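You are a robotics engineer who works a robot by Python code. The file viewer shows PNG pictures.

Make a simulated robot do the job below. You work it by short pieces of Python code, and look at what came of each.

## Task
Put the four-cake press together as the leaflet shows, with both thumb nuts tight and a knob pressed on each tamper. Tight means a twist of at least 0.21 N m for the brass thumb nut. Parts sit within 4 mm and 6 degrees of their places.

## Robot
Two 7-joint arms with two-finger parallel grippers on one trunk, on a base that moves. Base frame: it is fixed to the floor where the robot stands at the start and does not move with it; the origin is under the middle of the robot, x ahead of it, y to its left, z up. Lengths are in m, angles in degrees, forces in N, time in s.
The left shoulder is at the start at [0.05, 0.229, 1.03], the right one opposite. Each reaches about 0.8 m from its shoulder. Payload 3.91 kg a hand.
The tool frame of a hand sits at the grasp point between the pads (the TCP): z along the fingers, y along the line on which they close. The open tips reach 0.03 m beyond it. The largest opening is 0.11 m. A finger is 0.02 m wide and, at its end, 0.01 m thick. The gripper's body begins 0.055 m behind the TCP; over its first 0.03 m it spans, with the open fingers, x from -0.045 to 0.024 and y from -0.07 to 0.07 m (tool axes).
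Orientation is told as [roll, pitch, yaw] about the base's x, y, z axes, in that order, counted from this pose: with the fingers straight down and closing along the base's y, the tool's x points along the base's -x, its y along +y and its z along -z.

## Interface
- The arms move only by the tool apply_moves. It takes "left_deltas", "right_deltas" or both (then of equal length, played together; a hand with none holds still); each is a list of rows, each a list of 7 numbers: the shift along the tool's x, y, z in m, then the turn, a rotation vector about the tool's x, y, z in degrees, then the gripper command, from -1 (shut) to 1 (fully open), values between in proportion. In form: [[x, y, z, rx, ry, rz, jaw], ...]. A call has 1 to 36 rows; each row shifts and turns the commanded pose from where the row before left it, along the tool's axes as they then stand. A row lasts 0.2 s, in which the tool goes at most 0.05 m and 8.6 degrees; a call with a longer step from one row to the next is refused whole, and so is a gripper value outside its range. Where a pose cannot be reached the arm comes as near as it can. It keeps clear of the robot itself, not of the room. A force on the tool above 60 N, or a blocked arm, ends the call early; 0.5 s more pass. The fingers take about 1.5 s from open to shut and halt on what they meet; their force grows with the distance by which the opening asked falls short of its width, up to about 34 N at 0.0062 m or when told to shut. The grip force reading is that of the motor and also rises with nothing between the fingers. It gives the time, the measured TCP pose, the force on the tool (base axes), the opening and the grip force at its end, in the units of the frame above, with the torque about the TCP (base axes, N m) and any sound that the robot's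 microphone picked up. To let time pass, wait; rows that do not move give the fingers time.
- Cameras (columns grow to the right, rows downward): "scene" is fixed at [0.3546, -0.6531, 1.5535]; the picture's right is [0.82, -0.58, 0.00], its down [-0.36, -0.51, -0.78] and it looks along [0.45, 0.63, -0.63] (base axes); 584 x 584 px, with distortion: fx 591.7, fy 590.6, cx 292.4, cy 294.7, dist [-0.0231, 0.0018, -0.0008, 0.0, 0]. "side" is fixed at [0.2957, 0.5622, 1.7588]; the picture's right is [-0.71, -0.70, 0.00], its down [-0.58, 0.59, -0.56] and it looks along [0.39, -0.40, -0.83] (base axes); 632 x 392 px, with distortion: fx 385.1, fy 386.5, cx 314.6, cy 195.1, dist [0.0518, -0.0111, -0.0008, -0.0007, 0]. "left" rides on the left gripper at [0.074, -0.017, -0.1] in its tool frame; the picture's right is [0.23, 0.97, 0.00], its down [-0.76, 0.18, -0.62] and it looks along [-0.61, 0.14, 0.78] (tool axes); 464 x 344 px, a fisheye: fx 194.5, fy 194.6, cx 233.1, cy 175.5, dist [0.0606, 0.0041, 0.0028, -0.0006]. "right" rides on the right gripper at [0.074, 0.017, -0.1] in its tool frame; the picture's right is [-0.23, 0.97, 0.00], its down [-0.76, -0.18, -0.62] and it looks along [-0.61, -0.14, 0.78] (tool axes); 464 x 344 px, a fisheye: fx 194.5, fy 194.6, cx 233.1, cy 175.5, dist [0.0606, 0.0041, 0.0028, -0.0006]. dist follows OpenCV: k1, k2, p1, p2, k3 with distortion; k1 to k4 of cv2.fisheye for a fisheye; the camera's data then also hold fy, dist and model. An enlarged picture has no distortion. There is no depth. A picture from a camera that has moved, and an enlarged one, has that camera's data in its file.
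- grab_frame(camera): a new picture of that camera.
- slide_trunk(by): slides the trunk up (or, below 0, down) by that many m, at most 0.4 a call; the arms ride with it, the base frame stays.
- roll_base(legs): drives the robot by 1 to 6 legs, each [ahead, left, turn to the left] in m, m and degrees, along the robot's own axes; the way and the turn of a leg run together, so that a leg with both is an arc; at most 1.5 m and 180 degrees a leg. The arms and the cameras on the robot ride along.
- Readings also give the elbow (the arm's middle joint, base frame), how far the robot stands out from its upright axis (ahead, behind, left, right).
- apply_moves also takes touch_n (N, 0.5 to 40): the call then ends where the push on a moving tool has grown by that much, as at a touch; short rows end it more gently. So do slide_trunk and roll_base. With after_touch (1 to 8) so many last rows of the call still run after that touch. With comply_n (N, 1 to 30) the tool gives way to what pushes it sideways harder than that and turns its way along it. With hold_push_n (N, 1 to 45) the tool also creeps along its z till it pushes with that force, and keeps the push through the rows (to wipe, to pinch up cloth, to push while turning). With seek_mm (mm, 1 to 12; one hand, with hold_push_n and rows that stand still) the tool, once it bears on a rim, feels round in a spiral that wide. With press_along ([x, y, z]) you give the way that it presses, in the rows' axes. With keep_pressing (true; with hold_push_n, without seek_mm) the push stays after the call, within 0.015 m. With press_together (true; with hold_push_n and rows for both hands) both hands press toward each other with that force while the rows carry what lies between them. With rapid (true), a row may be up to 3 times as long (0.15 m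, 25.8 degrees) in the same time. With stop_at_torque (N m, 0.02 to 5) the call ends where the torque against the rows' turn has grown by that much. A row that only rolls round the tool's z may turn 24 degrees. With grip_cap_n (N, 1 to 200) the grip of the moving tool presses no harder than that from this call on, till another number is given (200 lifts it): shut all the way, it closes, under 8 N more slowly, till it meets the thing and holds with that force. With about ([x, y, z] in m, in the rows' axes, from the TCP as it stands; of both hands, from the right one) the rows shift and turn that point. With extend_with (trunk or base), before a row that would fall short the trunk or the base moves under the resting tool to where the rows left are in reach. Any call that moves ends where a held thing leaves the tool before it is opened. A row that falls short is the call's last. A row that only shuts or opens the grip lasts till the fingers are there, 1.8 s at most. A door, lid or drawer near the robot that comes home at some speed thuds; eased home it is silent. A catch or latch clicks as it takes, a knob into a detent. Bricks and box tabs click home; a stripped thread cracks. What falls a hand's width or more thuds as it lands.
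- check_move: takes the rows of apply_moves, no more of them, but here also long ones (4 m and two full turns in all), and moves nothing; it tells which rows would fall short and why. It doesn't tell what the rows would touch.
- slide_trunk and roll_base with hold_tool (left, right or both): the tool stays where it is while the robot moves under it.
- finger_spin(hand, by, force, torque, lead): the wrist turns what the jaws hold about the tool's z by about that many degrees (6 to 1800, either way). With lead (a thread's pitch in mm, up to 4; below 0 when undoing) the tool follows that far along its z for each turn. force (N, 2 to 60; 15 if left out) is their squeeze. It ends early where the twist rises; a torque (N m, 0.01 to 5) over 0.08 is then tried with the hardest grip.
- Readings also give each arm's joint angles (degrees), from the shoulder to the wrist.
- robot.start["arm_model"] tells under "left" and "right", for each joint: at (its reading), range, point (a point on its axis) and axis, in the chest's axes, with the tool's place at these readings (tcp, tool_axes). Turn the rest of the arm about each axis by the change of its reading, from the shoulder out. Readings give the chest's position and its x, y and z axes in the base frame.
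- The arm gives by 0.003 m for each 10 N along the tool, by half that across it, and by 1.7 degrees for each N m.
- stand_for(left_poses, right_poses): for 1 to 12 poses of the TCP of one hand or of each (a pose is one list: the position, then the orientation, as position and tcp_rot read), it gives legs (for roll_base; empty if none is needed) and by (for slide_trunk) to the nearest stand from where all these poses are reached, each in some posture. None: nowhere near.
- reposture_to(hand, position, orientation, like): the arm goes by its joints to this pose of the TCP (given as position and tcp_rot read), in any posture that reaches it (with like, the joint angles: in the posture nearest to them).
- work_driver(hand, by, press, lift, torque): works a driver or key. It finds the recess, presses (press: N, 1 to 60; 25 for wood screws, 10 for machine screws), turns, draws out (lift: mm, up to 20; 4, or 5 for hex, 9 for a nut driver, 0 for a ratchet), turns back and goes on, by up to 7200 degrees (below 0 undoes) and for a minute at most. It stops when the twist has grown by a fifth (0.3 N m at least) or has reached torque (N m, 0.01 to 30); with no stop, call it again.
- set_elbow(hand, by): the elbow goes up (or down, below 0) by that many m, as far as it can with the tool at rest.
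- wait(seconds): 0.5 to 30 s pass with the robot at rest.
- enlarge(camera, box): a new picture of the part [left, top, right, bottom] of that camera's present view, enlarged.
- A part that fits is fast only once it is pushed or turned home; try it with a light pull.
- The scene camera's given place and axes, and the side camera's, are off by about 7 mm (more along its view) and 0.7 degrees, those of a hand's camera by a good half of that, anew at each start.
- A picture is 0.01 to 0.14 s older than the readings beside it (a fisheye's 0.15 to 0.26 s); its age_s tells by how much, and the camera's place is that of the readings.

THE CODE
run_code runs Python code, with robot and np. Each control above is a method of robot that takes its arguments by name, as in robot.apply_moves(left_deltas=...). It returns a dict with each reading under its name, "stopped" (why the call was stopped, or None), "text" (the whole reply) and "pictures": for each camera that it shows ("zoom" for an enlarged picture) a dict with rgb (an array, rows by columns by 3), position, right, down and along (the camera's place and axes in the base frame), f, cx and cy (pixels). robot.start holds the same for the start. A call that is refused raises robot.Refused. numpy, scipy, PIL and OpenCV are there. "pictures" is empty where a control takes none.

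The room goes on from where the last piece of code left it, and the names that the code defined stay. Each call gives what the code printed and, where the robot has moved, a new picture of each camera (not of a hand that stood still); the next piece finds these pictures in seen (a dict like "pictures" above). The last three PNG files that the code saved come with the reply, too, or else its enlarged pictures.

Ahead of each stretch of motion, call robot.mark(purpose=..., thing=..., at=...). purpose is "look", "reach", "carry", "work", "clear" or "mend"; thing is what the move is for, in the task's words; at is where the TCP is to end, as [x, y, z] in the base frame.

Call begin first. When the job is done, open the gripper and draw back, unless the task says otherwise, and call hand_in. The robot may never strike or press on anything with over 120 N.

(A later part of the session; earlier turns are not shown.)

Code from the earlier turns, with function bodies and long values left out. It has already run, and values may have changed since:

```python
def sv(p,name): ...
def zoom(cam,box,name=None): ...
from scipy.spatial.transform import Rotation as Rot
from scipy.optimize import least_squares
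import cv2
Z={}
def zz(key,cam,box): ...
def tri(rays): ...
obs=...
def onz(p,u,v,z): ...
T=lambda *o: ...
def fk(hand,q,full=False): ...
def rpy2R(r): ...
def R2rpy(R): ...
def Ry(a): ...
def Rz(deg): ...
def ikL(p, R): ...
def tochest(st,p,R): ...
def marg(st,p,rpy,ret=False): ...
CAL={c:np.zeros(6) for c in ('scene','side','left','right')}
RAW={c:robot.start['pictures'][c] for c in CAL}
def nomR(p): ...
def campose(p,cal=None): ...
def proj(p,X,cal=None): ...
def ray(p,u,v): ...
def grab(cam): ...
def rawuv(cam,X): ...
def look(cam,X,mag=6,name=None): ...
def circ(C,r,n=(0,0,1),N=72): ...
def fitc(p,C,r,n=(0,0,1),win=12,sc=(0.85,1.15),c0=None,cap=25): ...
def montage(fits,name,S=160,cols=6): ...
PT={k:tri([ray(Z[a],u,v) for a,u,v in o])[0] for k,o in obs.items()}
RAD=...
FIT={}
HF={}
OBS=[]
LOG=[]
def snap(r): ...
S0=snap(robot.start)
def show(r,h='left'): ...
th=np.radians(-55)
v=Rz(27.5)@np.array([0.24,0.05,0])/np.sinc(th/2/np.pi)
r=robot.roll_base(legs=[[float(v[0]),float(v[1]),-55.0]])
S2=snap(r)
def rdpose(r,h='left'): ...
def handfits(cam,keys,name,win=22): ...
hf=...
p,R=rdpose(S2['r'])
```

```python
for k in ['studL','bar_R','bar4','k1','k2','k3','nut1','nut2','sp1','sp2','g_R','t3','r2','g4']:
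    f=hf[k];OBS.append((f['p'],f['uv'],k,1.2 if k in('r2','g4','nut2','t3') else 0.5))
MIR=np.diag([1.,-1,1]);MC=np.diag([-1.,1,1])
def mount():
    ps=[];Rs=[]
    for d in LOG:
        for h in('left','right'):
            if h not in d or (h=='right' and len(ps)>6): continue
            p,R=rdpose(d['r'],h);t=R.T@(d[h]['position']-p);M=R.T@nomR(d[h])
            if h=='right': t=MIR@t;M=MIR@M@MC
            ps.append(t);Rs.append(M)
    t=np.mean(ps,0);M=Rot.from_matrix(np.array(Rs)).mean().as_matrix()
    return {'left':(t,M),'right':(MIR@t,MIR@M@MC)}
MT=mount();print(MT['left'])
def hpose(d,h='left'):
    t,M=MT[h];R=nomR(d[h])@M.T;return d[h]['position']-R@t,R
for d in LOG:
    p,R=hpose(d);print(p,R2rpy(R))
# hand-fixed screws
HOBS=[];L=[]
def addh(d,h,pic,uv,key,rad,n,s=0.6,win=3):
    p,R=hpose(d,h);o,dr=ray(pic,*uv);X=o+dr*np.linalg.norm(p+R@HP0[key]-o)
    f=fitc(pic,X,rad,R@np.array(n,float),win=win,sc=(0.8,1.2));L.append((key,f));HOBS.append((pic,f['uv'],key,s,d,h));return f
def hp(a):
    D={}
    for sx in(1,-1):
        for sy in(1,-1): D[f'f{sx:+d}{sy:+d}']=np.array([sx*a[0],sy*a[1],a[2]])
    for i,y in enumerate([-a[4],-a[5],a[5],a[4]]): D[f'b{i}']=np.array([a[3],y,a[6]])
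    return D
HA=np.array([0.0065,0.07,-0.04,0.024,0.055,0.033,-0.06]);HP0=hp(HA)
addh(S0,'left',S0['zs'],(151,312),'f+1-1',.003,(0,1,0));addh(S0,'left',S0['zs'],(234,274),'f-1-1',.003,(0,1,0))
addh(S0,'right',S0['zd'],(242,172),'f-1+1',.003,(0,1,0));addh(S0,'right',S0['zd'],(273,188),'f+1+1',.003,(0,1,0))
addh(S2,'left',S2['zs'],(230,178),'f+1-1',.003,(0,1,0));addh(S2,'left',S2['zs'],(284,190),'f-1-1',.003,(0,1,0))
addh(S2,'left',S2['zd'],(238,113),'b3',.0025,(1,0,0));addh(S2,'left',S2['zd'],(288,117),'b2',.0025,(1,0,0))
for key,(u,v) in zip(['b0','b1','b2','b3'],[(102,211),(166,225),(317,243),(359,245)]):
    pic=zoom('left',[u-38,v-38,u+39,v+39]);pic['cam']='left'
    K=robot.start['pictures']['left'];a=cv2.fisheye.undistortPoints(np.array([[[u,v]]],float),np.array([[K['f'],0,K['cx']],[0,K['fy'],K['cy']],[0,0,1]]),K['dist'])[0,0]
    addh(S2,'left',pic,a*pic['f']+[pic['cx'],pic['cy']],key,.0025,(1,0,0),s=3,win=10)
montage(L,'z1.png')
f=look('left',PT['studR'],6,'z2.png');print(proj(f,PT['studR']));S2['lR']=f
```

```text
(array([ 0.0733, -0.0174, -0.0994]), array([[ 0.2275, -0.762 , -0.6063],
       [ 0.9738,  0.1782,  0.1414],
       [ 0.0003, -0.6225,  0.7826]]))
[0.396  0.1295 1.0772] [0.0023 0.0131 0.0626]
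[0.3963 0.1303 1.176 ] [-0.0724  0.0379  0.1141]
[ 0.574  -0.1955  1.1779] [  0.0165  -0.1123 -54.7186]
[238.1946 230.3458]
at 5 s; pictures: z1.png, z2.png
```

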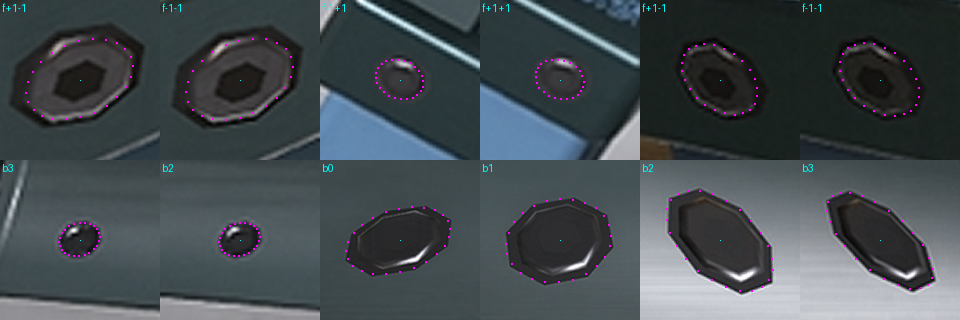

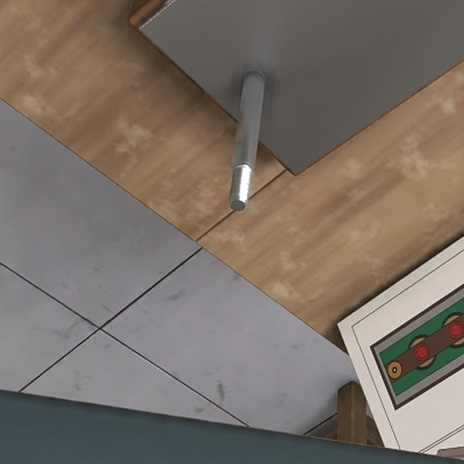

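```python
f=fitc(S2['lR'],PT['studR'],0.003,c0=(237.5,205),win=3,sc=(0.9,1.3));OBS.append((f['p'],f['uv'],'studR',0.7));print(f['uv'])
def snapof(p):
    h=p['cam'];return int(np.argmin([np.linalg.norm(d[h]['position']-p['position'])+np.linalg.norm(d[h]['along']-p['along']) if h in d else 9 for d in LOG]))
def hmean(d,h):
    p1,R1=hpose(d,h);p2,R2=rdpose(d['r'],h);return (p1+p2)/2,Rot.from_matrix([R1,R2]).mean().as_matrix()
FLAT=[['w_near','w_far'],['bar_L','bar1','bar2','bar3','bar4','bar_R'],['sp1','sp2'],['k1','k2','k3','k4'],['t1','t2','t3','t4'],['r1','r2','r3','r4'],['nut1','nut2'],['studL','studR']]
SAME=[('w_near','w_far'),('bar_L','bar_R'),('g_L','g_R'),('studL','studR')]
EXTRA=[]
from scipy.sparse import lil_matrix
def BA(verbose=True):
    global HA,HP0,MT
    MT=mount();cams=list(CAL);keys=sorted({o[2] for o in OBS});ki={k:i for i,k in enumerate(keys)}
    sn={}
    O=[]
    for p,uv,k,s in OBS:
        key=(snapof(p),p['cam']) if p['cam'] in('left','right') else None
        if key: sn.setdefault(key,len(sn))
        O.append((p,uv,k,s,key,None))
    for p,uv,k,s,d,h in HOBS:
        key=([i for i,x in enumerate(LOG) if x is d][0],h);sn.setdefault(key,len(sn))
        ck=(snapof(p),p['cam']) if p['cam'] in('left','right') else None
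        if ck: sn.setdefault(ck,len(sn))
        O.append((p,uv,k,s,ck,key))
    H0={k:hmean(LOG[k[0]],k[1]) for k in sn};nk=len(keys);FR={c:(np.array(RAW[c]['position']),nomR(RAW[c])) for c in('scene','side')}
    x0=np.r_[np.concatenate([CAL[c] for c in cams]),HA,np.concatenate([PT[k] for k in keys]),np.zeros(6*len(sn))]
    def un(x): return x[:24].reshape(4,6),x[24:31],x[31:31+3*nk].reshape(-1,3),x[31+3*nk:].reshape(-1,6)
    pr=np.array([[.006,.006,.009,.01,.01,.01]]*2+[[.003,.003,.003,.006,.006,.006]]*2)
    def res(x,det=False):
        C,A,P,D=un(x);CR=Rot.from_rotvec(C[:,3:]).as_matrix();DR=Rot.from_rotvec(D[:,3:]).as_matrix();hpn=hp(A)
        H={k:(H0[k][0]+D[i,:3],DR[i]@H0[k][1]) for k,i in sn.items()};CP={};out=np.zeros((len(O),2))
        for j,(p,uv,k,s,ck,hk) in enumerate(O):
            c=p['cam']
            if (c,ck) not in CP:
                i=cams.index(c)
                if ck: o=H[ck][0]+H[ck][1]@MT[c][0];R=H[ck][1]@MT[c][1]
                else: o,R=FR[c]
                CP[c,ck]=(o+R@C[i,:3],R@CR[i])
            o,R=CP[c,ck];X=P[ki[k]] if hk is None else H[hk][0]+H[hk][1]@hpn[k]
            y=(X-o)@R;out[j]=((y[0]/y[2]*p['f']+p['cx']-uv[0])/s,(y[1]/y[2]*p['f']+p['cy']-uv[1])/s)
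        if det: return out,H
        e=[(P[ki[k],2]-P[ki[g[0]],2])/0.0002 for g in FLAT for k in g[1:] if k in ki]
        ds=[np.linalg.norm(P[ki[a]]-P[ki[b]]) for a,b in SAME];e+=[(d-ds[0])/0.0002 for d in ds[1:]]
        for fn in EXTRA: e+=list(fn(lambda k:P[ki[k]]))
        return np.r_[out.ravel(),e,(C/pr).ravel(),(D/np.array([.0004]*3+[.0008]*3)).ravel(),(A-[0.0065,0.07,-0.04,0.024,0.055,0.033,-0.06])/[.01,.02,.02,.001,.02,.02,.02]]
    s=least_squares(res,x0,loss='soft_l1',f_scale=2,x_scale='jac',max_nfev=25)
    C,A,P,D=un(s.x);cov=np.sqrt(np.diag(np.linalg.pinv(s.jac.T@s.jac)));Cs,As,Ps,Ds=un(cov)
    for i,c in enumerate(cams): CAL[c]=C[i].copy()
    HA=A.copy();HP0=hp(HA)
    for k in keys: PT[k]=P[ki[k]].copy()
    out,H=res(s.x,True)
    for k,v in H.items(): LOG[k[0]]['H'+k[1]]=v
    if verbose:
        for i,c in enumerate(cams): print(c,np.round(C[i,:3]*1000,1),np.round(np.degrees(C[i,3:]),2),'+-',np.round(Cs[i,:3]*1000,1),np.round(np.degrees(Cs[i,3:]),2))
        print('HA',A,'cost',s.cost,'n',len(O));print('D',{k:np.round(np.r_[D[i,:3]*1000,np.degrees(D[i,3:])],2).tolist() for k,i in sn.items()})
        print('big',[(O[j][0]['cam'],O[j][2],O[j][4],np.round(out[j],1).tolist()) for j in range(len(O)) if np.abs(out[j]).max()>3])
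        for k in (keys if verbose is True else verbose): print(k,PT[k],np.round(Ps[ki[k]]*1000,1))
        print('len',np.linalg.norm(PT['studL']-PT['studR']))
BA()
```

```text
[237.3013 205.2633]
scene [-0.9  0.3  0.9] [-0.02 -0.02  0.52] +- [2.5 3.9 4.1] [0.05 0.17 0.14]
side [ 1.   0.6 -6.9] [-0.01 -0.05  0.43] +- [3.5 3.3 5. ] [0.1  0.13 0.18]
left [ 1.2  1.8 -0.7] [-1.35  0.06 -0.4 ] +- [0.4 1.8 2.1] [0.29 0.25 0.19]
right [ 0.2 -1.8  0.3] [ 0.35 -0.08  0.22] +- [2.1 2.3 2.5] [0.19 0.19 0.2 ]
HA [ 0.0057  0.0668 -0.0412  0.0249  0.0446  0.0244 -0.0696] cost 5367.532804996255 n 108
D {(0, 'left'): [20.89, -38.3, -47.09, 5.21, -1.39, 3.92], (0, 'right'): [0.36, -2.25, 9.85, 0.02, 0.01, -0.01], (2, 'left'): [0.33, 1.76, 6.72, -0.02, 0.8, -0.62]}
big [('side', 'studL', None, [3.4, -0.4]), ('left', 'bar1', (0, 'left'), [11.4, -3.7]), ('left', 'bar2', (0, 'left'), [19.6, -0.8]), ('left', 'bar3', (0, 'left'), [18.4, 1.8]), ('left', 'bar_R', (0, 'left'), [-19.2, 0.7]), ('left', 'k1', (0, 'left'), [-14.2, 0.2]), ('left', 'k2', (0, 'left'), [-24.8, 4.7]), ('left', 'nut1', (0, 'left'), [-9.8, 0.8]), ('left', 'studL', (2, 'left'), [-13.2, 2.6]), ('left', 'nut1', (2, 'left'), [3.2, -0.5]), ('left', 'studR', (2, 'left'), [-0.8, -16.5]), ('scene', 'f+1-1', None, [54.7, -959.8]), ('scene', 'f-1-1', None, [0.9, -935.1]), ('scene', 'f-1-1', None, [-1.0, 3.1]), ('side', 'b3', None, [0.2, -6.4]), ('side', 'b2', None, [-1.3, -6.7])]
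bar1 [0.6618 0.3981 0.8035] [2.7 2.9 5.5]
bar2 [0.6638 0.3237 0.8035] [2.4 2.6 5.5]
bar3 [0.6657 0.2493 0.8036] [2.2 2.4 5.5]
bar4 [0.6677 0.1751 0.8036] [2.  2.1 5.5]
bar_L [0.6602 0.4595 0.8035] [2.9 3.2 5.5]
bar_R [0.6694 0.1139 0.8036] [1.9 2.  5.5]
g1 [0.9119 0.4066 0.8031] [3.6 3.2 5.5]
g2 [0.9156 0.3324 0.8078] [3.5 2.9 5.5]
g3 [0.9195 0.2582 0.8124] [3.3 2.7 5.5]
g4 [0.9232 0.1841 0.8168] [3.2 2.5 5.5]
g_L [0.9088 0.4677 0.7995] [3.8 3.4 5.5]
g_R [0.9262 0.123  0.8209] [3.1 2.4 5.4]
k1 [0.6572 0.0673 0.8118] [1.7 1.9 5.5]
k2 [0.7291 0.0706 0.8117] [2.  2.  5.5]
k3 [0.8379 0.251  0.8119] [2.9 2.6 5.5]
k4 [1.0513 0.239  0.8118] [3.9 2.9 5.5]
nut1 [0.756  0.2224 0.8056] [2.5 2.4 5.5]
nut2 [0.9999 0.2492 0.8056] [3.7 2.9 5.5]
r1 [1.0286 0.3284 0.8149] [4.  3.2 5.5]
r2 [0.8288 0.0975 0.8149] [2.6 2.2 5.5]
r3 [0.7376 0.3484 0.8149] [2.8 2.8 5.5]
r4 [1.0415 0.1259 0.8148] [3.7 2.8 5.5]
sp1 [0.7655 0.1679 0.8415] [2.4 2.2 5.4]
sp2 [0.7674 0.0977 0.8416] [2.2 2.1 5.4]
studL [ 0.7154 -0.0352  0.9139] [1.8 1.9 5.2]
studR [ 0.7037 -0.3813  0.9143] [1.7 2.6 5.2]
t1 [0.7723 0.463  0.8934] [3.3 3.3 5.2]
t2 [0.8148 0.3559 0.8934] [3.1 2.9 5.2]
t3 [0.8314 0.1804 0.8934] [2.7 2.4 5.2]
t4 [1.0181 0.4884 0.8934] [4.4 3.7 5.2]
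w_far [1.0029 0.5685 0.7962] [4.5 3.9 5.5]
w_near [0.657  0.5628 0.7968] [3.2 3.7 5.5]
len 0.3463354564745972
at 5 s; pictures: none, as the robot has not moved
```

```python
for i in (0,1): HOBS[i]=HOBS[i][:5]+('right',)
HOBS[0]=(HOBS[0][0],np.array([151.,312.]))+HOBS[0][2:];HOBS[1]=(HOBS[1][0],np.array([234.,274.]))+HOBS[1][2:]
for c in CAL: CAL[c]=np.zeros(6)
BA()
```

```text
scene [-2.5  1.3  6. ] [ 0.09 -0.01  0.48] +- [0.8 1.9 2. ] [0.04 0.07 0.07]
side [ 1.7  2.  -4.8] [ 0.01 -0.15  0.49] +- [1.6 1.7 2.5] [0.06 0.07 0.08]
left [0.8 3.9 0.4] [-0.24 -0.08  0.21] +- [0.3 1.6 1.9] [0.07 0.1  0.08]
right [ 0.8  1.7 -3. ] [0.18 0.08 0.36] +- [1.1 2.1 2.6] [0.18 0.16 0.14]
HA [ 0.0056  0.0697 -0.0523  0.0215  0.0459  0.0252 -0.0682] cost 32.439406111599276 n 108
D {(0, 'left'): [-0.02, 0.34, 0.22, 0.02, 0.0, 0.05], (0, 'right'): [0.36, 0.21, 0.06, 0.01, 0.01, -0.01], (2, 'left'): [0.52, -0.61, 0.18, -0.02, 0.02, -0.07]}
big [('side', 'studL', None, [3.2, -0.5])]
bar1 [0.6621 0.3992 0.8038] [1.3 1.2 2.5]
bar2 [0.6641 0.3251 0.8037] [1.2 1.1 2.5]
bar3 [0.666  0.2509 0.8038] [1.1 1.  2.5]
bar4 [0.668  0.1769 0.8038] [1.  0.9 2.5]
bar_L [0.6605 0.4604 0.8037] [1.4 1.4 2.5]
bar_R [0.6696 0.1157 0.8038] [1.  0.8 2.5]
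g1 [0.9114 0.4077 0.8039] [1.6 1.4 2.5]
g2 [0.9151 0.3337 0.8085] [1.6 1.3 2.5]
g3 [0.9189 0.2598 0.813 ] [1.5 1.2 2.5]
g4 [0.9226 0.1859 0.8174] [1.5 1.2 2.5]
g_L [0.9083 0.4686 0.8003] [1.7 1.5 2.6]
g_R [0.9256 0.1249 0.8214] [1.4 1.1 2.5]
k1 [0.6571 0.0682 0.813 ] [0.9 0.8 2.5]
k2 [0.7287 0.0716 0.8129] [1.  0.9 2.5]
k3 [0.8373 0.252  0.8129] [1.4 1.2 2.5]
k4 [1.05   0.2403 0.813 ] [1.8 1.5 2.5]
nut1 [0.7557 0.2235 0.8064] [1.2 1.1 2.5]
nut2 [0.999  0.2508 0.8064] [1.7 1.4 2.5]
r1 [1.0278 0.3299 0.8154] [1.9 1.6 2.6]
r2 [0.8284 0.0993 0.8154] [1.3 1.1 2.6]
r3 [0.7375 0.3496 0.8154] [1.4 1.3 2.6]
r4 [1.0406 0.1279 0.8154] [1.8 1.4 2.6]
sp1 [0.7654 0.1696 0.8417] [1.2 1.  2.5]
sp2 [0.7673 0.0995 0.8418] [1.1 0.9 2.5]
studL [ 0.7154 -0.033   0.9137] [0.9 0.8 2.5]
studR [ 0.7036 -0.3779  0.9139] [0.8 1.  2.5]
t1 [0.7721 0.4638 0.8937] [1.5 1.5 2.5]
t2 [0.8144 0.357  0.8937] [1.5 1.4 2.5]
t3 [0.8309 0.1818 0.8937] [1.4 1.1 2.5]
t4 [1.0173 0.4894 0.8937] [2.  1.7 2.5]
w_far [1.0021 0.5693 0.7972] [2.  1.8 2.6]
w_near [0.6572 0.5635 0.7973] [1.5 1.6 2.6]
len 0.3451586334850148
at 5 s; pictures: none, as the robot has not moved
```

```python
Z['w1']=look('side',[0.80,0.565,0.8],6,'z1.png');Z['w2']=look('side',[0.65,0.57,0.8],6,'z2.png');Z['w3']=look('side',[1.03,0.57,0.8],6,'z3.png')
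print('divider end',T(('s1',505,338),('d1',361,202)),T(('s1',520,349),('d1',369,195)))
for k in('w_c1','w_c2','w_c3'): print(k,T(*obs[k]))
```

```text
divider end (array([0.8049, 0.5296, 0.8027]), [np.float64(0.0013795045903550339), np.float64(0.0013795045903548043)]) (array([0.806 , 0.5187, 0.8021]), [np.float64(0.0017532508697361401), np.float64(0.0017532508697361553)])
w_c1 (array([0.6411, 0.592 , 0.7979]), [np.float64(0.00015222029163473912), np.float64(0.0001522202916348289)])
w_c2 (array([0.6422, 0.5325, 0.7976]), [np.float64(6.189855518840477e-05), np.float64(6.189855518816563e-05)])
w_c3 (array([1.0163, 0.5987, 0.7969]), [np.float64(0.0005793699677509669), np.float64(0.0005793699677510244)])
at 5 s; pictures: z1.png, z2.png, z3.png
```

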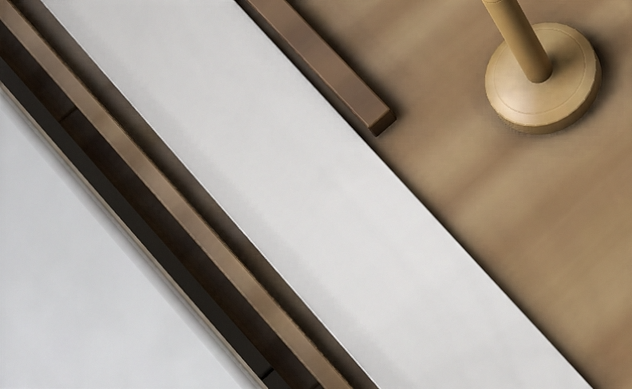

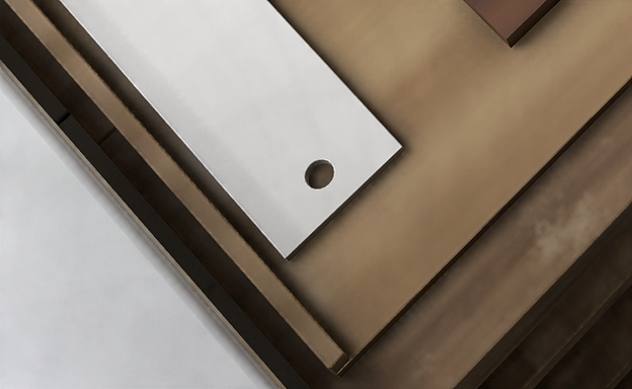

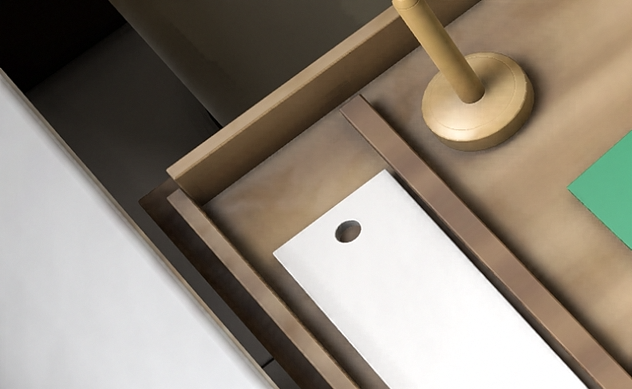

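```python
wa=PT['w_far']-PT['w_near'];wa[2]=0;wa/=np.linalg.norm(wa);wb=np.array([-wa[1],wa[0],0]);wc=(PT['w_far']+PT['w_near'])/2
loc=lambda X:np.round([(X-wc)@wa,(X-wc)@wb,X[2]],4)
print('yaw',np.degrees(np.arctan2(wa[1],wa[0])),wc)
print('rim far end',[loc(x) for x in [T(('w3',182,190),('s2',388,146))[0],T(('w3',168,198),('s2',388,137))[0]]])
for z in (0.803,0.806):
  print(z,'rim inner',[loc(onz(Z[k],u,v,z)) for k,u,v in [('w2',349,358),('w2',30,0),('w1',350,385),('w1',36,0),('w3',182,190),('w3',360,387)]])
  print('rim outer',[loc(onz(Z[k],u,v,z)) for k,u,v in [('w2',336,370),('w2',6,0),('w3',168,198)]])
  print('rim inner scene',[loc(onz(Z[k],u,v,z)) for k,u,v in [('s1',0,414),('s1',450,258),('s2',388,146),('s2',0,277)]])
print('floor line scene',[loc(onz(Z[k],u,v,0.7935)) for k,u,v in [('s1',0,436),('s1',60,415),('s2',388,168)]])
print('strip edge',[loc(onz(Z[k],u,v,0.7973)) for k,u,v in [('w2',286,258),('w2',402,147),('w1',378,387),('w1',68,0),('w1',590,387),('w3',273,253),('w3',385,169)]])
print('divider',[loc(onz(Z[k],u,v,0.8035)) for k,u,v in [('w1',370,127),('w1',389,109),('w3',341,109),('w3',359,94)]])
```

```text
yaw 0.9684769221385746 [0.8297 0.5664 0.7972]
rim far end [array([0.2398, 0.0411, 0.8038]), array([0.2429, 0.0476, 0.8035])]
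0.803 rim inner [array([-0.2383,  0.0356,  0.803 ]), array([-0.0292,  0.0383,  0.803 ]), array([-0.1093,  0.0369,  0.803 ]), array([0.1353, 0.0312, 0.803 ]), array([0.2432, 0.041 , 0.803 ]), array([0.0972, 0.0385, 0.803 ])]
rim outer [array([-0.238 ,  0.0417,  0.803 ]), array([-0.0218,  0.0451,  0.803 ]), array([0.2442, 0.0476, 0.803 ])]
rim inner scene [array([-0.2124,  0.0345,  0.803 ]), array([-0.0129,  0.0375,  0.803 ]), array([0.2376, 0.0403, 0.803 ]), array([0.038 , 0.0401, 0.803 ])]
0.806 rim inner [array([-0.2392,  0.0355,  0.806 ]), array([-0.0308,  0.0382,  0.806 ]), array([-0.1107,  0.0368,  0.806 ]), array([0.1332, 0.0311, 0.806 ]), array([0.2408, 0.0409, 0.806 ]), array([0.0952, 0.0384, 0.806 ])]
rim outer [array([-0.239 ,  0.0416,  0.806 ]), array([-0.0234,  0.045 ,  0.806 ]), array([0.2418, 0.0475, 0.806 ])]
rim inner scene [array([-0.2135,  0.0295,  0.806 ]), array([-0.0149,  0.0325,  0.806 ]), array([0.2346, 0.0353, 0.806 ]), array([0.0359, 0.0351, 0.806 ])]
floor line scene [array([-0.2148,  0.0344,  0.7935]), array([-0.1896,  0.0348,  0.7935]), array([0.2353, 0.0378, 0.7935])]
strip edge [array([-0.1889,  0.0294,  0.7973]), array([-0.1888, -0.0298,  0.7973]), array([-0.1159,  0.0297,  0.7973]), array([0.1286, 0.0214, 0.7973]), array([-0.1797, -0.0297,  0.7973]), array([0.1877, 0.0297, 0.7973]), array([ 0.1878, -0.0297,  0.7973])]
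divider [array([-0.0246, -0.0353,  0.8035]), array([-0.0239, -0.0459,  0.8035]), array([ 0.2265, -0.0331,  0.8035]), array([ 0.2274, -0.0434,  0.8035])]
at 5 s; pictures: none, as the robot has not moved
```

```python
ST={'r':r,'jaw':1.0,'yaw':-54.7}
def jw(w): return float(np.clip(w/0.055-1,-1,1))
def cur():
    p,R=hmean(LOG[-1],'left') if LOG[-1]['r'] is ST['r'] else rdpose(ST['r'])
    e=R2rpy(R);e[2]+=360*round((ST['yaw']-e[2])/360);return np.r_[p,e]
def plan(wps,start=None,smooth=1,w=8.0):
    # wps: (pose6, jaw or None, step per row in m)
    P=[np.r_[cur() if start is None else start,ST['jaw']]];c=[0]
    for pose,j,v in wps:
        q=np.r_[pose,P[-1][6] if j is None else j];ang=np.degrees(Rot.from_matrix(rpy2R(P[-1][3:6]).T@rpy2R(q[3:6])).magnitude())
        ang=max(ang,np.linalg.norm(q[3:6]-P[-1][3:6]))
        c.append(c[-1]+max(np.linalg.norm(q[:3]-P[-1][:3])/v,ang/w,abs(q[6]-P[-1][6])/0.3,1e-3));P.append(q)
    P=np.array(P);n=int(np.ceil(c[-1]-1e-6));s=np.linspace(0,c[-1],n+1)
    X=np.array([np.interp(s,c,P[:,i]) for i in range(7)]).T
    for _ in range(smooth):
        X=np.vstack([X[:1],X[:1],X,X[-1:]]);X=np.vstack([(X[:-1]+X[1:])/2])[1:] if False else (X[1:-1]+X[2:])/2
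        X=np.vstack([X])
    return X
def torows(X):
    rows=[]
    for a,b in zip(X[:-1],X[1:]):
        Ra=rpy2R(a[3:6]);rows.append([float(x) for x in np.r_[Ra.T@(b[:3]-a[:3]),np.degrees(Rot.from_matrix(Ra.T@rpy2R(b[3:6])).as_rotvec()),np.clip(b[6],-1,1)]])
    return rows
def chk(X):
    rows=torows(X);t=robot.check_move(left_deltas=rows[:36])['text'];print(len(rows),'rows:',t);return t
def run(X,hold=0,quiet=False,**kw):
    rows=torows(X)+[[0,0,0,0,0,0,float(X[-1][6])]]*hold
    for i in range(0,len(rows),36):
        r=robot.apply_moves(left_deltas=rows[i:i+36],**kw)
        if r['stopped']: break
    ST['r']=r;ST['jaw']=float(X[-1][6]);ST['yaw']=X[-1][5];snap(r)
    if not quiet: show(r);print('   err',np.round((cur()-X[-1][:6])*[1e3,1e3,1e3,1,1,1],2))
    ex=[l for l in r['text'].split('\n') if not l.startswith(('t:','left_','right_','trunk','robot x','stands','chest'))]
    if ex: print('   ',ex)
    return r
WL=lambda a,b,z:np.r_[(wc+wa*a+wb*b)[:2],z]
X=plan([([0.76,-0.06,1.12,0,0,0],None,.045),([0.84,0.20,1.06,0,0,75],None,.045),([0.80,0.47,1.0,0,0,150],-1,.045),(np.r_[WL(-0.07,0,0.93),0,0,181],-1,.045),(np.r_[WL(-0.07,0,0.885),0,0,181],-1,.03)])
print(np.round(X[[0,1,2,-3,-2,-1]],3));chk(X)
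```

```text
[[  0.574  -0.196   1.178   0.008  -0.106 -54.709   1.   ]
 [  0.587  -0.186   1.174   0.008  -0.098 -50.714   1.   ]
 [  0.615  -0.166   1.165   0.006  -0.083 -42.723   1.   ]
 [  0.762   0.559   0.927   0.      0.    179.009  -1.   ]
 [  0.76    0.565   0.9     0.      0.    181.     -1.   ]
 [  0.76    0.565   0.885   0.      0.    181.     -1.   ]]
32 rows: left hand would fall short: row 12, 13, 14, 15, 16, 17, 18, 19, 20, 21 (row 12: joint 6 at its end (1 is at the shoulder); short by 0.025 m and 7.0 degrees; another posture of the arm reaches the last pose; with extend_with the robot looks for a place from which the rows are in reach)
at 5 s; pictures: scene, side
```

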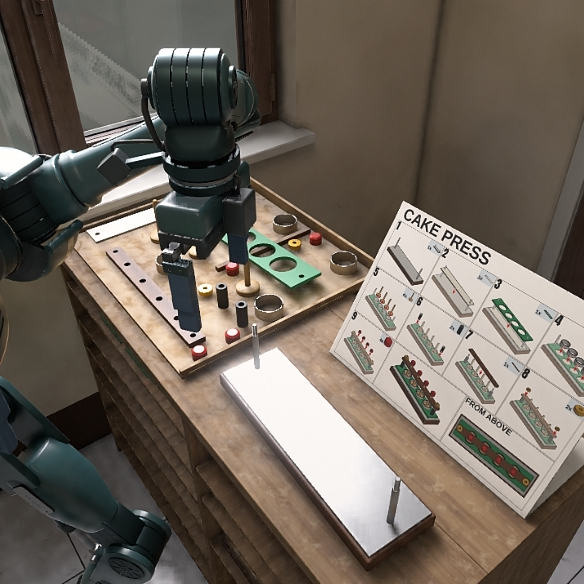

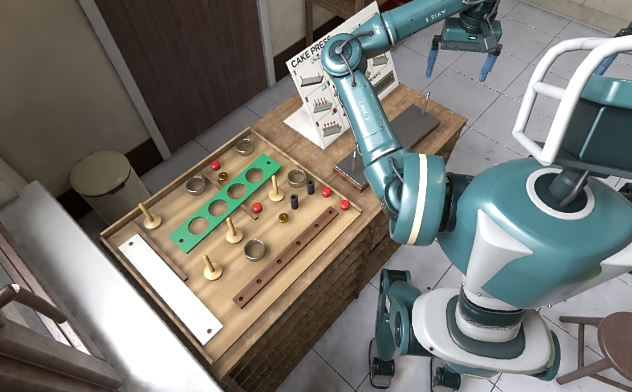

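```python
for z1,z2,z3 in [(1.06,1.0,0.98),(1.03,0.98,0.97)]:
    X=plan([([0.75,-0.07,z1,0,0,0],None,.045),([0.84,0.20,z2,0,0,75],None,.045),([0.80,0.47,z3,0,0,150],-1,.045),(np.r_[WL(-0.07,0,0.94),0,0,181],-1,.045),(np.r_[WL(-0.07,0,0.885),0,0,181],-1,.03)])
    chk(X)
```

```text
33 rows: every row is in reach
33 rows: every row is in reach
at 5 s; pictures: scene, side
```

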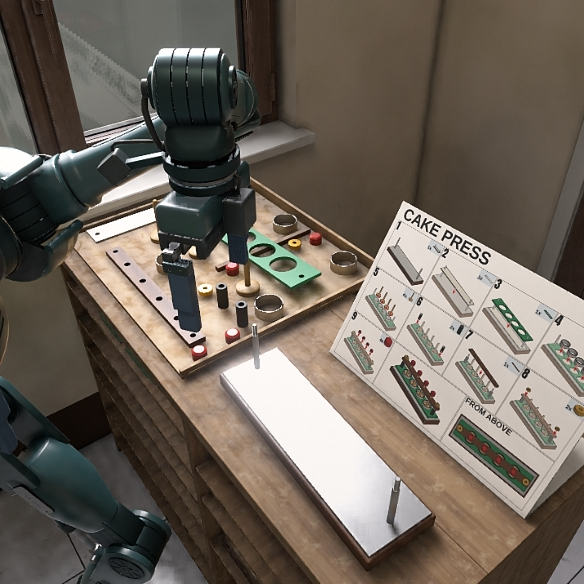

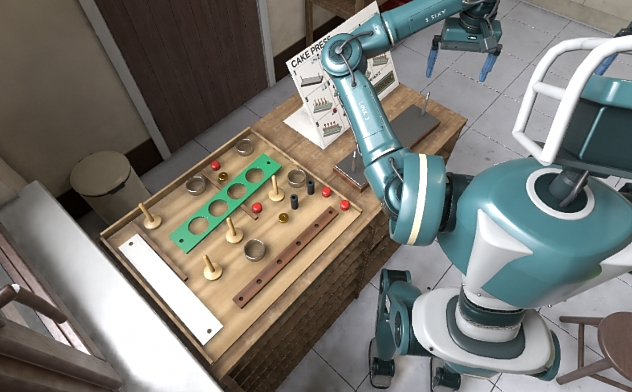

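```python
X=plan([([0.75,-0.07,1.05,0,0,0],None,.045),([0.84,0.20,0.995,0,0,75],None,.045),([0.80,0.47,0.98,0,0,150],-1,.045),(np.r_[WL(-0.07,0,0.945),0,0,181],-1,.045),(np.r_[WL(-0.07,0,0.855),0,0,181],-1,.03)])
t=chk(X)
if 'every row' in t:
    robot.mark(purpose='reach',thing='white strip',at=X[-1][:3].tolist());r=run(X)
```

```text
34 rows: every row is in reach
t 11.9 stop None pos [0.7583 0.5637 0.8544] rot [0.2, -0.2, -179.3] F [-0.4, 0.8, -1.1] T [0.01, -0.02, 0.02] w 0.0 gf 26.7 q [101.7, 144.1, -99.0, 69.2, -98.1, 85.0, -18.1] el [0.4812, 0.4494, 1.0772] chest [0.2396, 0.0526, 1.1255]
   err [-1.19 -1.29 -0.86  0.17 -0.23 -0.22]
    ["left joints allow a turn about the tool's z of: [150.0, -190.0]"]
at 12 s; pictures: scene, left, side
```

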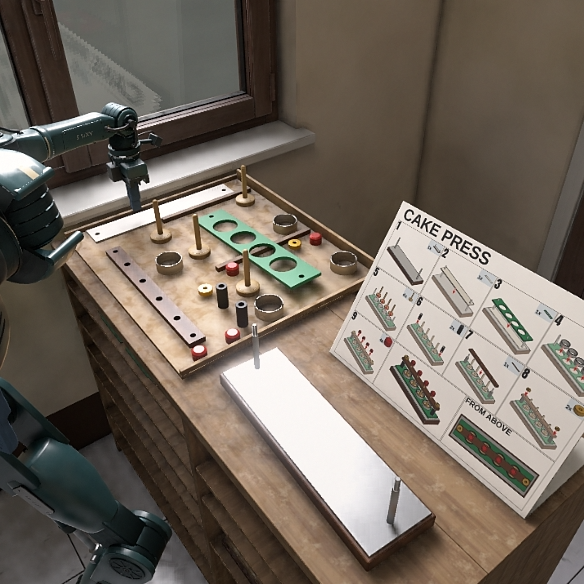

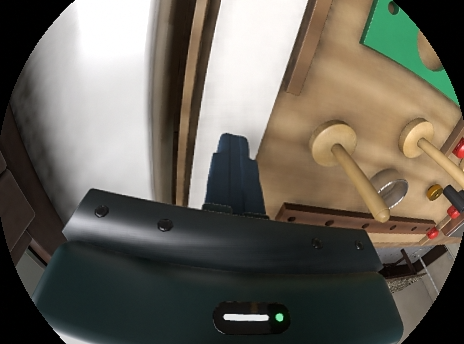

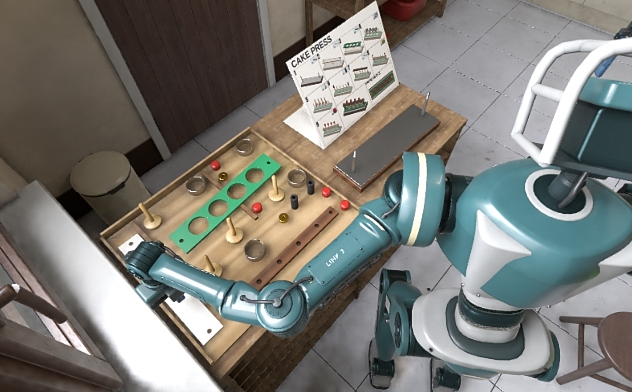

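```python
hf=handfits('left',['g_L','g1','bar_L','bar1','bar2','bar3','bar4','bar_R','t1','nut1','k1','k2','k3','sp1','r3'],'z1.png',win=15)
p,R=hmean(LOG[-1],'left');LOG[-1]['zs']=look('scene',p+R@[0,0,-0.03],6,'z2.png');LOG[-1]['zl']=look('left',p+R@[0,0,0.03],4,'z3.png')
print(proj(LOG[-1]['zs'],[p+R@np.array([s*HA[0],HA[1]-0.0548,HA[2]]) for s in(1,-1)]+[p+R@[s*0.01,0.01,0.03] for s in (1,-1)]))
print(proj(LOG[-1]['zl'],[p+R@[0.01,s*0.01,0.03] for s in (1,0,-1)]))
```

```text
[[310.4824 251.6838]
 [283.596  259.9439]
 [350.8633 428.6964]
 [304.5566 444.1746]]
[[291.1117 211.4289]
 [242.7157 201.0401]
 [193.3447 190.442 ]]
at 12 s; pictures: z1.png, z2.png, z3.png
```

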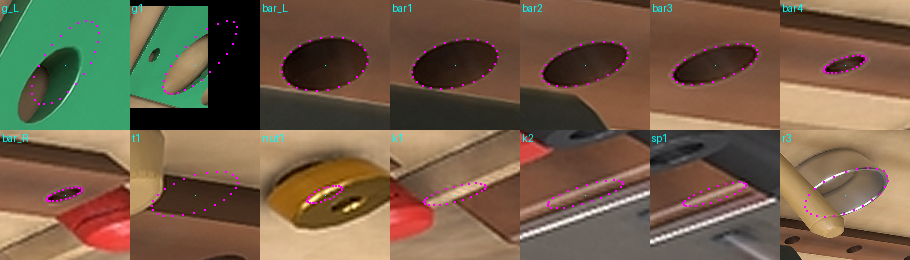

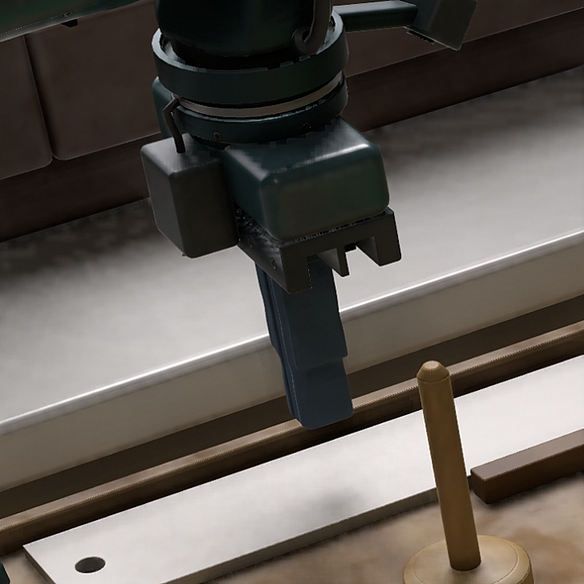

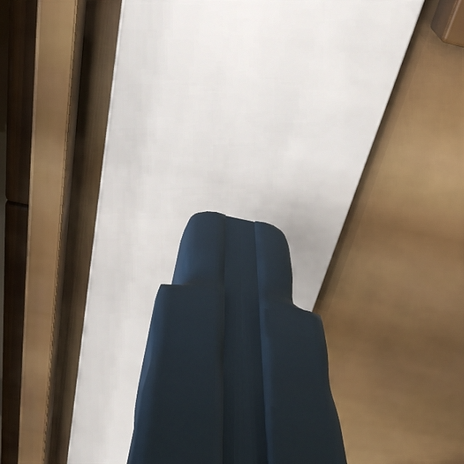

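```python
for k in ['bar_L','bar1','bar2','bar3','bar4','bar_R']:
    f=hf[k];print(k,f['uv']-proj(f['p'],PT[k]),f['p']['f']);OBS.append((f['p'],f['uv'],k,0.6))
BA(['studL','studR','w_near','w_far','g_L','t1'])
hf=handfits('left',['g_L','t1','nut1','k1','k2','sp1'],'z1.png',win=15)
for k,f in hf.items(): print(k,f['uv']-proj(f['p'],PT[k]),f['p']['f'])
```

```text
bar_L [-8.1442  7.0075] 998.6
bar1 [-10.2314   5.0004] 839.4
bar2 [-11.0208   3.5948] 666.3
bar3 [-10.6671   2.3054] 521.8
bar4 [-5.3676  0.6974] 224.9
bar_R [-6.0548  0.6922] 225.9
scene [-3.2  4.5 10.9] [ 0.16 -0.13  0.36] +- [0.6 1.9 1.7] [0.03 0.03 0.04]
side [ 5.   3.  -1.4] [-0.09 -0.27  0.37] +- [1.1 1.5 2. ] [0.05 0.06 0.04]
left [0.8 1.7 1.5] [-0.24  0.06  0.09] +- [0.2 1.5 1.8] [0.07 0.06 0.05]
right [ 1.1  0.2 -1.9] [0.19 0.13 0.22] +- [1.1 2.1 2.5] [0.17 0.15 0.13]
HA [ 0.0055  0.0714 -0.0508  0.0225  0.046   0.0253 -0.0658] cost 31.73398795876975 n 114
D {(0, 'left'): [-0.21, 0.08, -0.02, -0.0, 0.01, 0.02], (0, 'right'): [0.03, 0.21, -0.08, -0.0, -0.0, -0.0], (2, 'left'): [0.15, -0.61, -0.67, -0.01, 0.02, -0.09], (3, 'left'): [0.05, 0.2, 1.05, -0.03, 0.01, 0.05]}
big [('side', 'studL', None, [3.1, -0.0])]
studL [ 0.7136 -0.0317  0.9113] [0.4 0.4 2.3]
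studR [ 0.7027 -0.3756  0.9115] [0.5 0.5 2.3]
w_near [0.6541 0.5629 0.7957] [0.5 0.5 2.3]
w_far [0.9979 0.5699 0.7957] [0.7 0.6 2.4]
g_L [0.9046 0.4691 0.7987] [0.6 0.5 2.4]
t1 [0.7688 0.4637 0.8919] [0.7 0.7 2.3]
len 0.3440598762374683
g_L [-6.0273  5.1723] 303.9
t1 [-4.8065 -8.2856] 574.8
nut1 [-9.3801 -4.0578] 200.9
k1 [ 12.3822 -13.0091] 231.5
k2 [15.5924 14.0742] 217.3
sp1 [10.7913 12.1652] 212.6
at 12 s; pictures: z1.png
```

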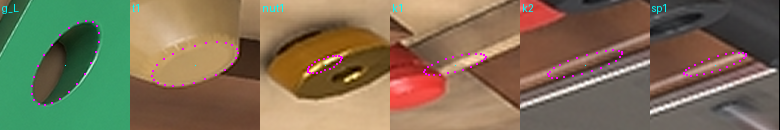

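```python
OBS.append((hf['g_L']['p'],hf['g_L']['uv'],'g_L',0.7));OBS.append((hf['t1']['p'],hf['t1']['uv'],'t1',2.0))
BA(['studL','studR','w_near','w_far','g_L','t1'])
wa=PT['w_far']-PT['w_near'];wa[2]=0;wa/=np.linalg.norm(wa);wb=np.array([-wa[1],wa[0],0]);wc=(PT['w_far']+PT['w_near'])/2
print(wc,np.degrees(np.arctan2(wa[1],wa[0])),loc(cur()[:3]))
X=plan([(np.r_[WL(-0.07,0,0.836),0,0,181],-1,.012),(np.r_[WL(-0.07,0,0.814),0,0,181],-1,.002)],smooth=0)
robot.mark(purpose='reach',thing='white strip',at=WL(-0.07,0,0.823).tolist());r=run(X,touch_n=3)
```

```text
scene [-3.2  4.5 11.2] [ 0.16 -0.14  0.37] +- [0.6 1.9 1.7] [0.03 0.03 0.04]
side [ 5.   2.9 -1. ] [-0.09 -0.25  0.36] +- [1.1 1.5 2. ] [0.05 0.05 0.04]
left [0.8 1.7 1.4] [-0.24  0.04  0.09] +- [0.2 1.5 1.8] [0.06 0.05 0.05]
right [ 1.2  0.2 -1.8] [0.2  0.13 0.23] +- [1.1 2.1 2.4] [0.17 0.15 0.13]
HA [ 0.0055  0.0715 -0.051   0.0226  0.046   0.0253 -0.0659] cost 32.94789317583802 n 116
D {(0, 'left'): [-0.21, 0.1, -0.04, -0.0, 0.01, 0.02], (0, 'right'): [0.04, 0.2, -0.07, -0.0, -0.0, 0.0], (2, 'left'): [0.13, -0.64, -0.75, -0.01, 0.02, -0.08], (3, 'left'): [0.07, 0.22, 1.39, -0.03, 0.01, 0.04]}
big [('side', 'studL', None, [3.2, -0.1])]
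studL [ 0.7134 -0.0318  0.9114] [0.3 0.4 2.3]
studR [ 0.7025 -0.3755  0.9116] [0.5 0.5 2.3]
w_near [0.6539 0.5626 0.7958] [0.5 0.4 2.3]
w_far [0.9976 0.5695 0.7958] [0.6 0.5 2.3]
g_L [0.9042 0.4688 0.7989] [0.5 0.4 2.3]
t1 [0.7687 0.4634 0.8919] [0.5 0.6 2.3]
len 0.34388374724911613
[0.8257 0.5661 0.7958] 1.1483883373896178 [-0.0673 -0.0008  0.8542]
t 14.7 stop stopped in row 10 (left hand): the force on the tool changed by as much as was asked; the commanded pose now lies on the row's line, as far along as the tool got pos [0.7582 0.5637 0.825 ] rot [-0.3, 0.1, -178.7] F [0.4, -0.6, 1.4] T [0.01, 0.0, 0.02] w 0.0 gf 26.9 q [104.4, 143.9, -103.3, 67.6, -99.4, 81.2, -18.1] el [0.4837, 0.4451, 1.0605] chest [0.2396, 0.0525, 1.1254]
   err [ 2.39 -0.48 10.68 -0.31  0.06  0.3 ]
    ["left joints allow a turn about the tool's z of: [150.0, -190.0]", "stopped in row 10 (left hand): the force on the tool changed by as much as was asked; the commanded pose now lies on the row's line, as far along as the tool got"]
at 15 s; pictures: scene, left, side
```

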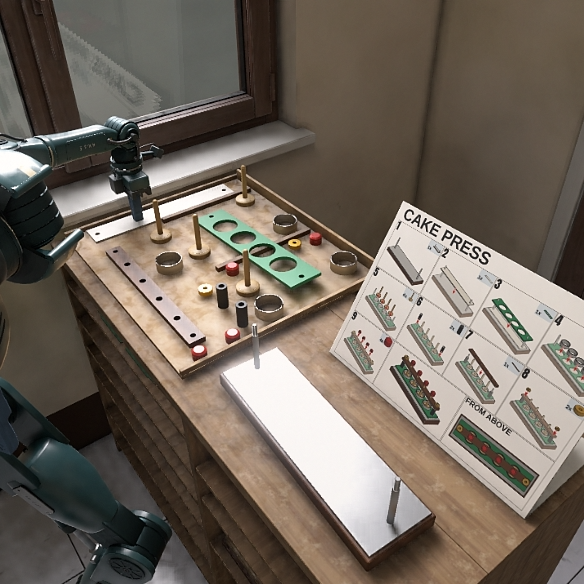

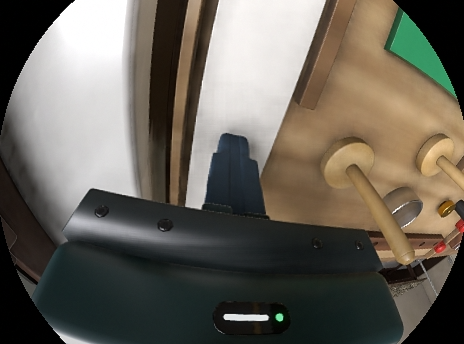

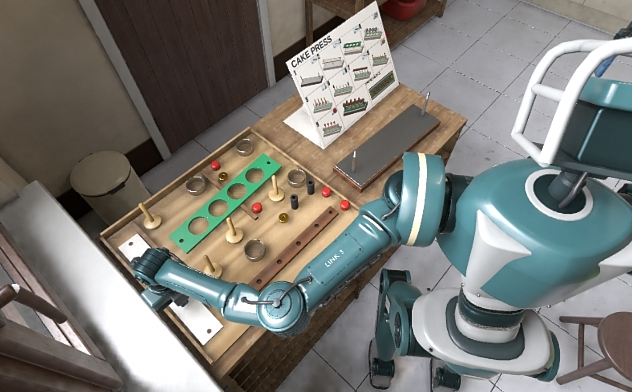

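```python
c=cur();X=plan([(np.r_[WL(-0.137,-0.017,c[2]),c[3],c[4],c[5]+4.5],-1,.010)])
X=np.vstack([X[:1],X[:1],X[:1],X])
robot.mark(purpose='work',thing='white strip',at=X[-1][:3].tolist());r=run(X,hold_push_n=7)
look('side',[0.68,0.55,0.8],4,'z1.png');look('scene',[0.70,0.55,0.8],5,'z2.png');look('scene',[0.92,0.57,0.8],6,'z3.png')
```

```text
t 17.5 stop None pos [0.6874 0.5486 0.8232] rot [-0.5, 0.6, -174.4] F [2.1, 0.3, 9.7] T [-0.07, 0.09, 0.03] w 0.0 gf 26.3 q [74.8, 148.0, -120.4, 84.4, -70.2, 53.7, -13.1] el [0.4574, 0.4486, 1.1832] chest [0.239, 0.0518, 1.1258]
   err [-0.31  2.27 -0.89 -0.18  0.49 -0.19]
    ["left joints allow a turn about the tool's z of: [150.0, -260.0]"]
at 17 s; pictures: scene, left, side, z1.png, z2.png, z3.png
```

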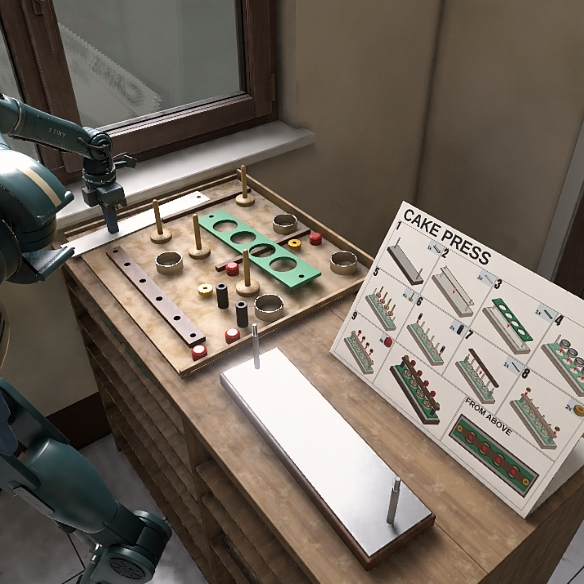

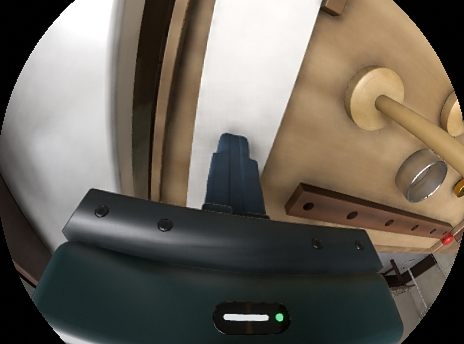

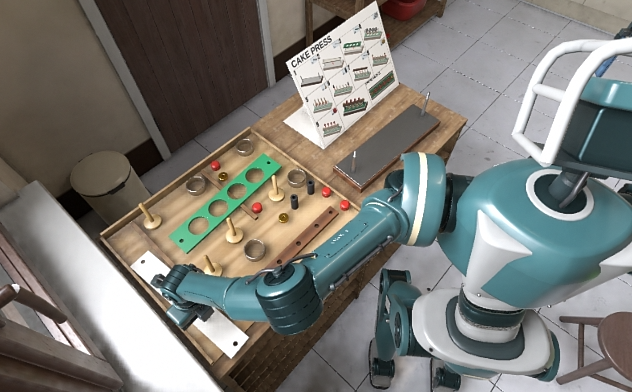

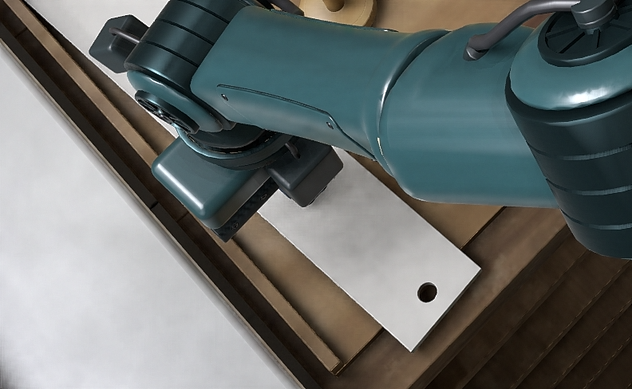

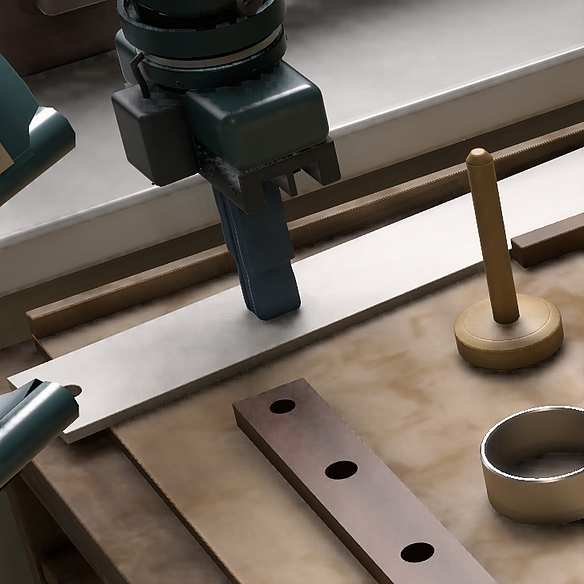

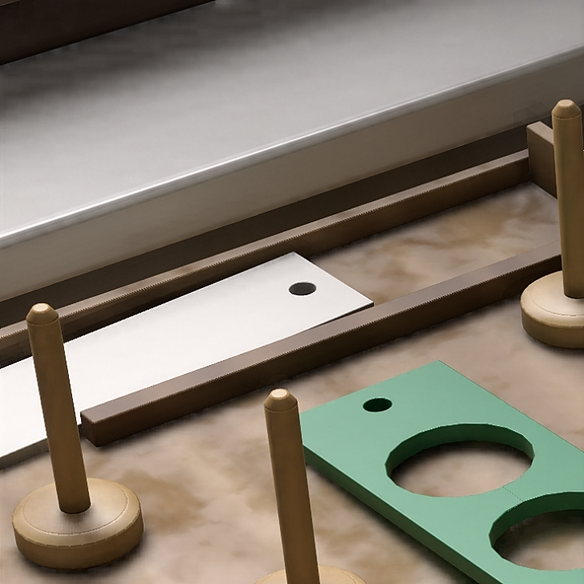

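```python
def meas(X,r,cams=('scene','side'),n=(0,0,1),win=14,z=None,L=None,tag='',sc=(1,1)):
    fs=[]
    for c in cams:
        p=look(c,X)
        if p is None: continue
        f=fitc(p,X,r,n,win=win,sc=sc);fs.append(f)
        if L is not None: L.append((tag+' '+c,f))
    if len(fs)>1:
        x,e=tri([ray(f['p'],*f['uv']) for f in fs]);print(tag,x,'miss',np.round(np.array(e)*1000,1));return x
    x=onz(fs[0]['p'],*fs[0]['uv'],X[2] if z is None else z);print(tag,x);return x
L=[];zt=PT['w_far'][2]
a=meas(WL(-0.242,-0.026,zt),0.00575,('side',),win=25,L=L,tag='near')
b=meas(WL(0.102,0.004,zt),0.00575,win=25,L=L,tag='far')
montage(L,'z1.png');print(loc(a),loc(b),np.linalg.norm(a-b),np.degrees(np.arctan2(*(b-a)[1::-1])))
print('rim',[loc(onz(Z[k],u,v,zt+0.006)) for k,u,v in [('w2',349,358),('w2',30,0),('w1',350,385),('w3',182,190)]],'div',[loc(onz(Z[k],u,v,zt+0.006)) for k,u,v in [('w1',370,127),('w1',389,109)]],'t1',loc(PT['t1']))
```

```text
near [0.5857 0.5374 0.7958]
far [0.9275 0.5758 0.7956] miss [0. 0.]
[-0.2405 -0.0239  0.7958] [0.1019 0.0077 0.7956] 0.3438947947525817 6.410232148653737
rim [array([-0.2375,  0.0355,  0.8018]), array([-0.0291,  0.0381,  0.8018]), array([-0.109 ,  0.0368,  0.8018]), array([0.2422, 0.0408, 0.8018])] div [array([-0.0244, -0.0352,  0.8018]), array([-0.0237, -0.0458,  0.8018])] t1 [-0.059  -0.1015  0.8919]
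at 17 s; pictures: z1.png
```

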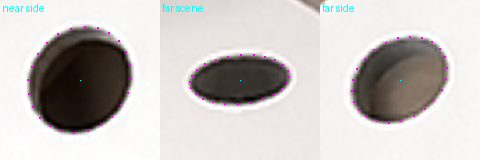

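```python
Wa,Wb=a.copy(),b.copy();ua=(b-a)*[1,1,0];ua/=np.linalg.norm(ua);gy=180+np.degrees(np.arctan2(ua[1],ua[0]));G=(a+b)/2-0.008*ua
c=X[-1][:6].copy();c[2]=cur()[2]-0.002
X=plan([(np.r_[c[0]+0.004,c[1],0.838,0,0,gy],-1,.012),(np.r_[G[:2],0.848,0,0,gy],jw(0.065),.02),(np.r_[G[:2],0.838,0,0,gy],None,.006)],start=c)
chk(X)
robot.mark(purpose='reach',thing='white strip',at=[G[0],G[1],0.821]);r=run(X,hold=1)
p,R=hmean(LOG[-1],'left');zl=look('left',p+R@[0,0,0.04],2.6,'z1.png')
```

```text
8 rows: every row is in reach
t 19.3 stop None pos [0.7481 0.5568 0.8369] rot [0.2, -0.2, -173.6] F [-0.3, 0.5, -0.2] T [-0.01, 0.0, 0.0] w 0.0655 gf 0.2 q [69.9, 136.5, -120.4, 72.6, -57.4, 55.0, -17.4] el [0.5231, 0.4411, 1.1865] chest [0.2404, 0.0526, 1.125]
   err [-1.08  1.23 -0.7   0.16 -0.17 -0.03]
    ["left joints allow a turn about the tool's z of: [160.0, -240.0]"]
at 19 s; pictures: scene, left, side, z1.png
```

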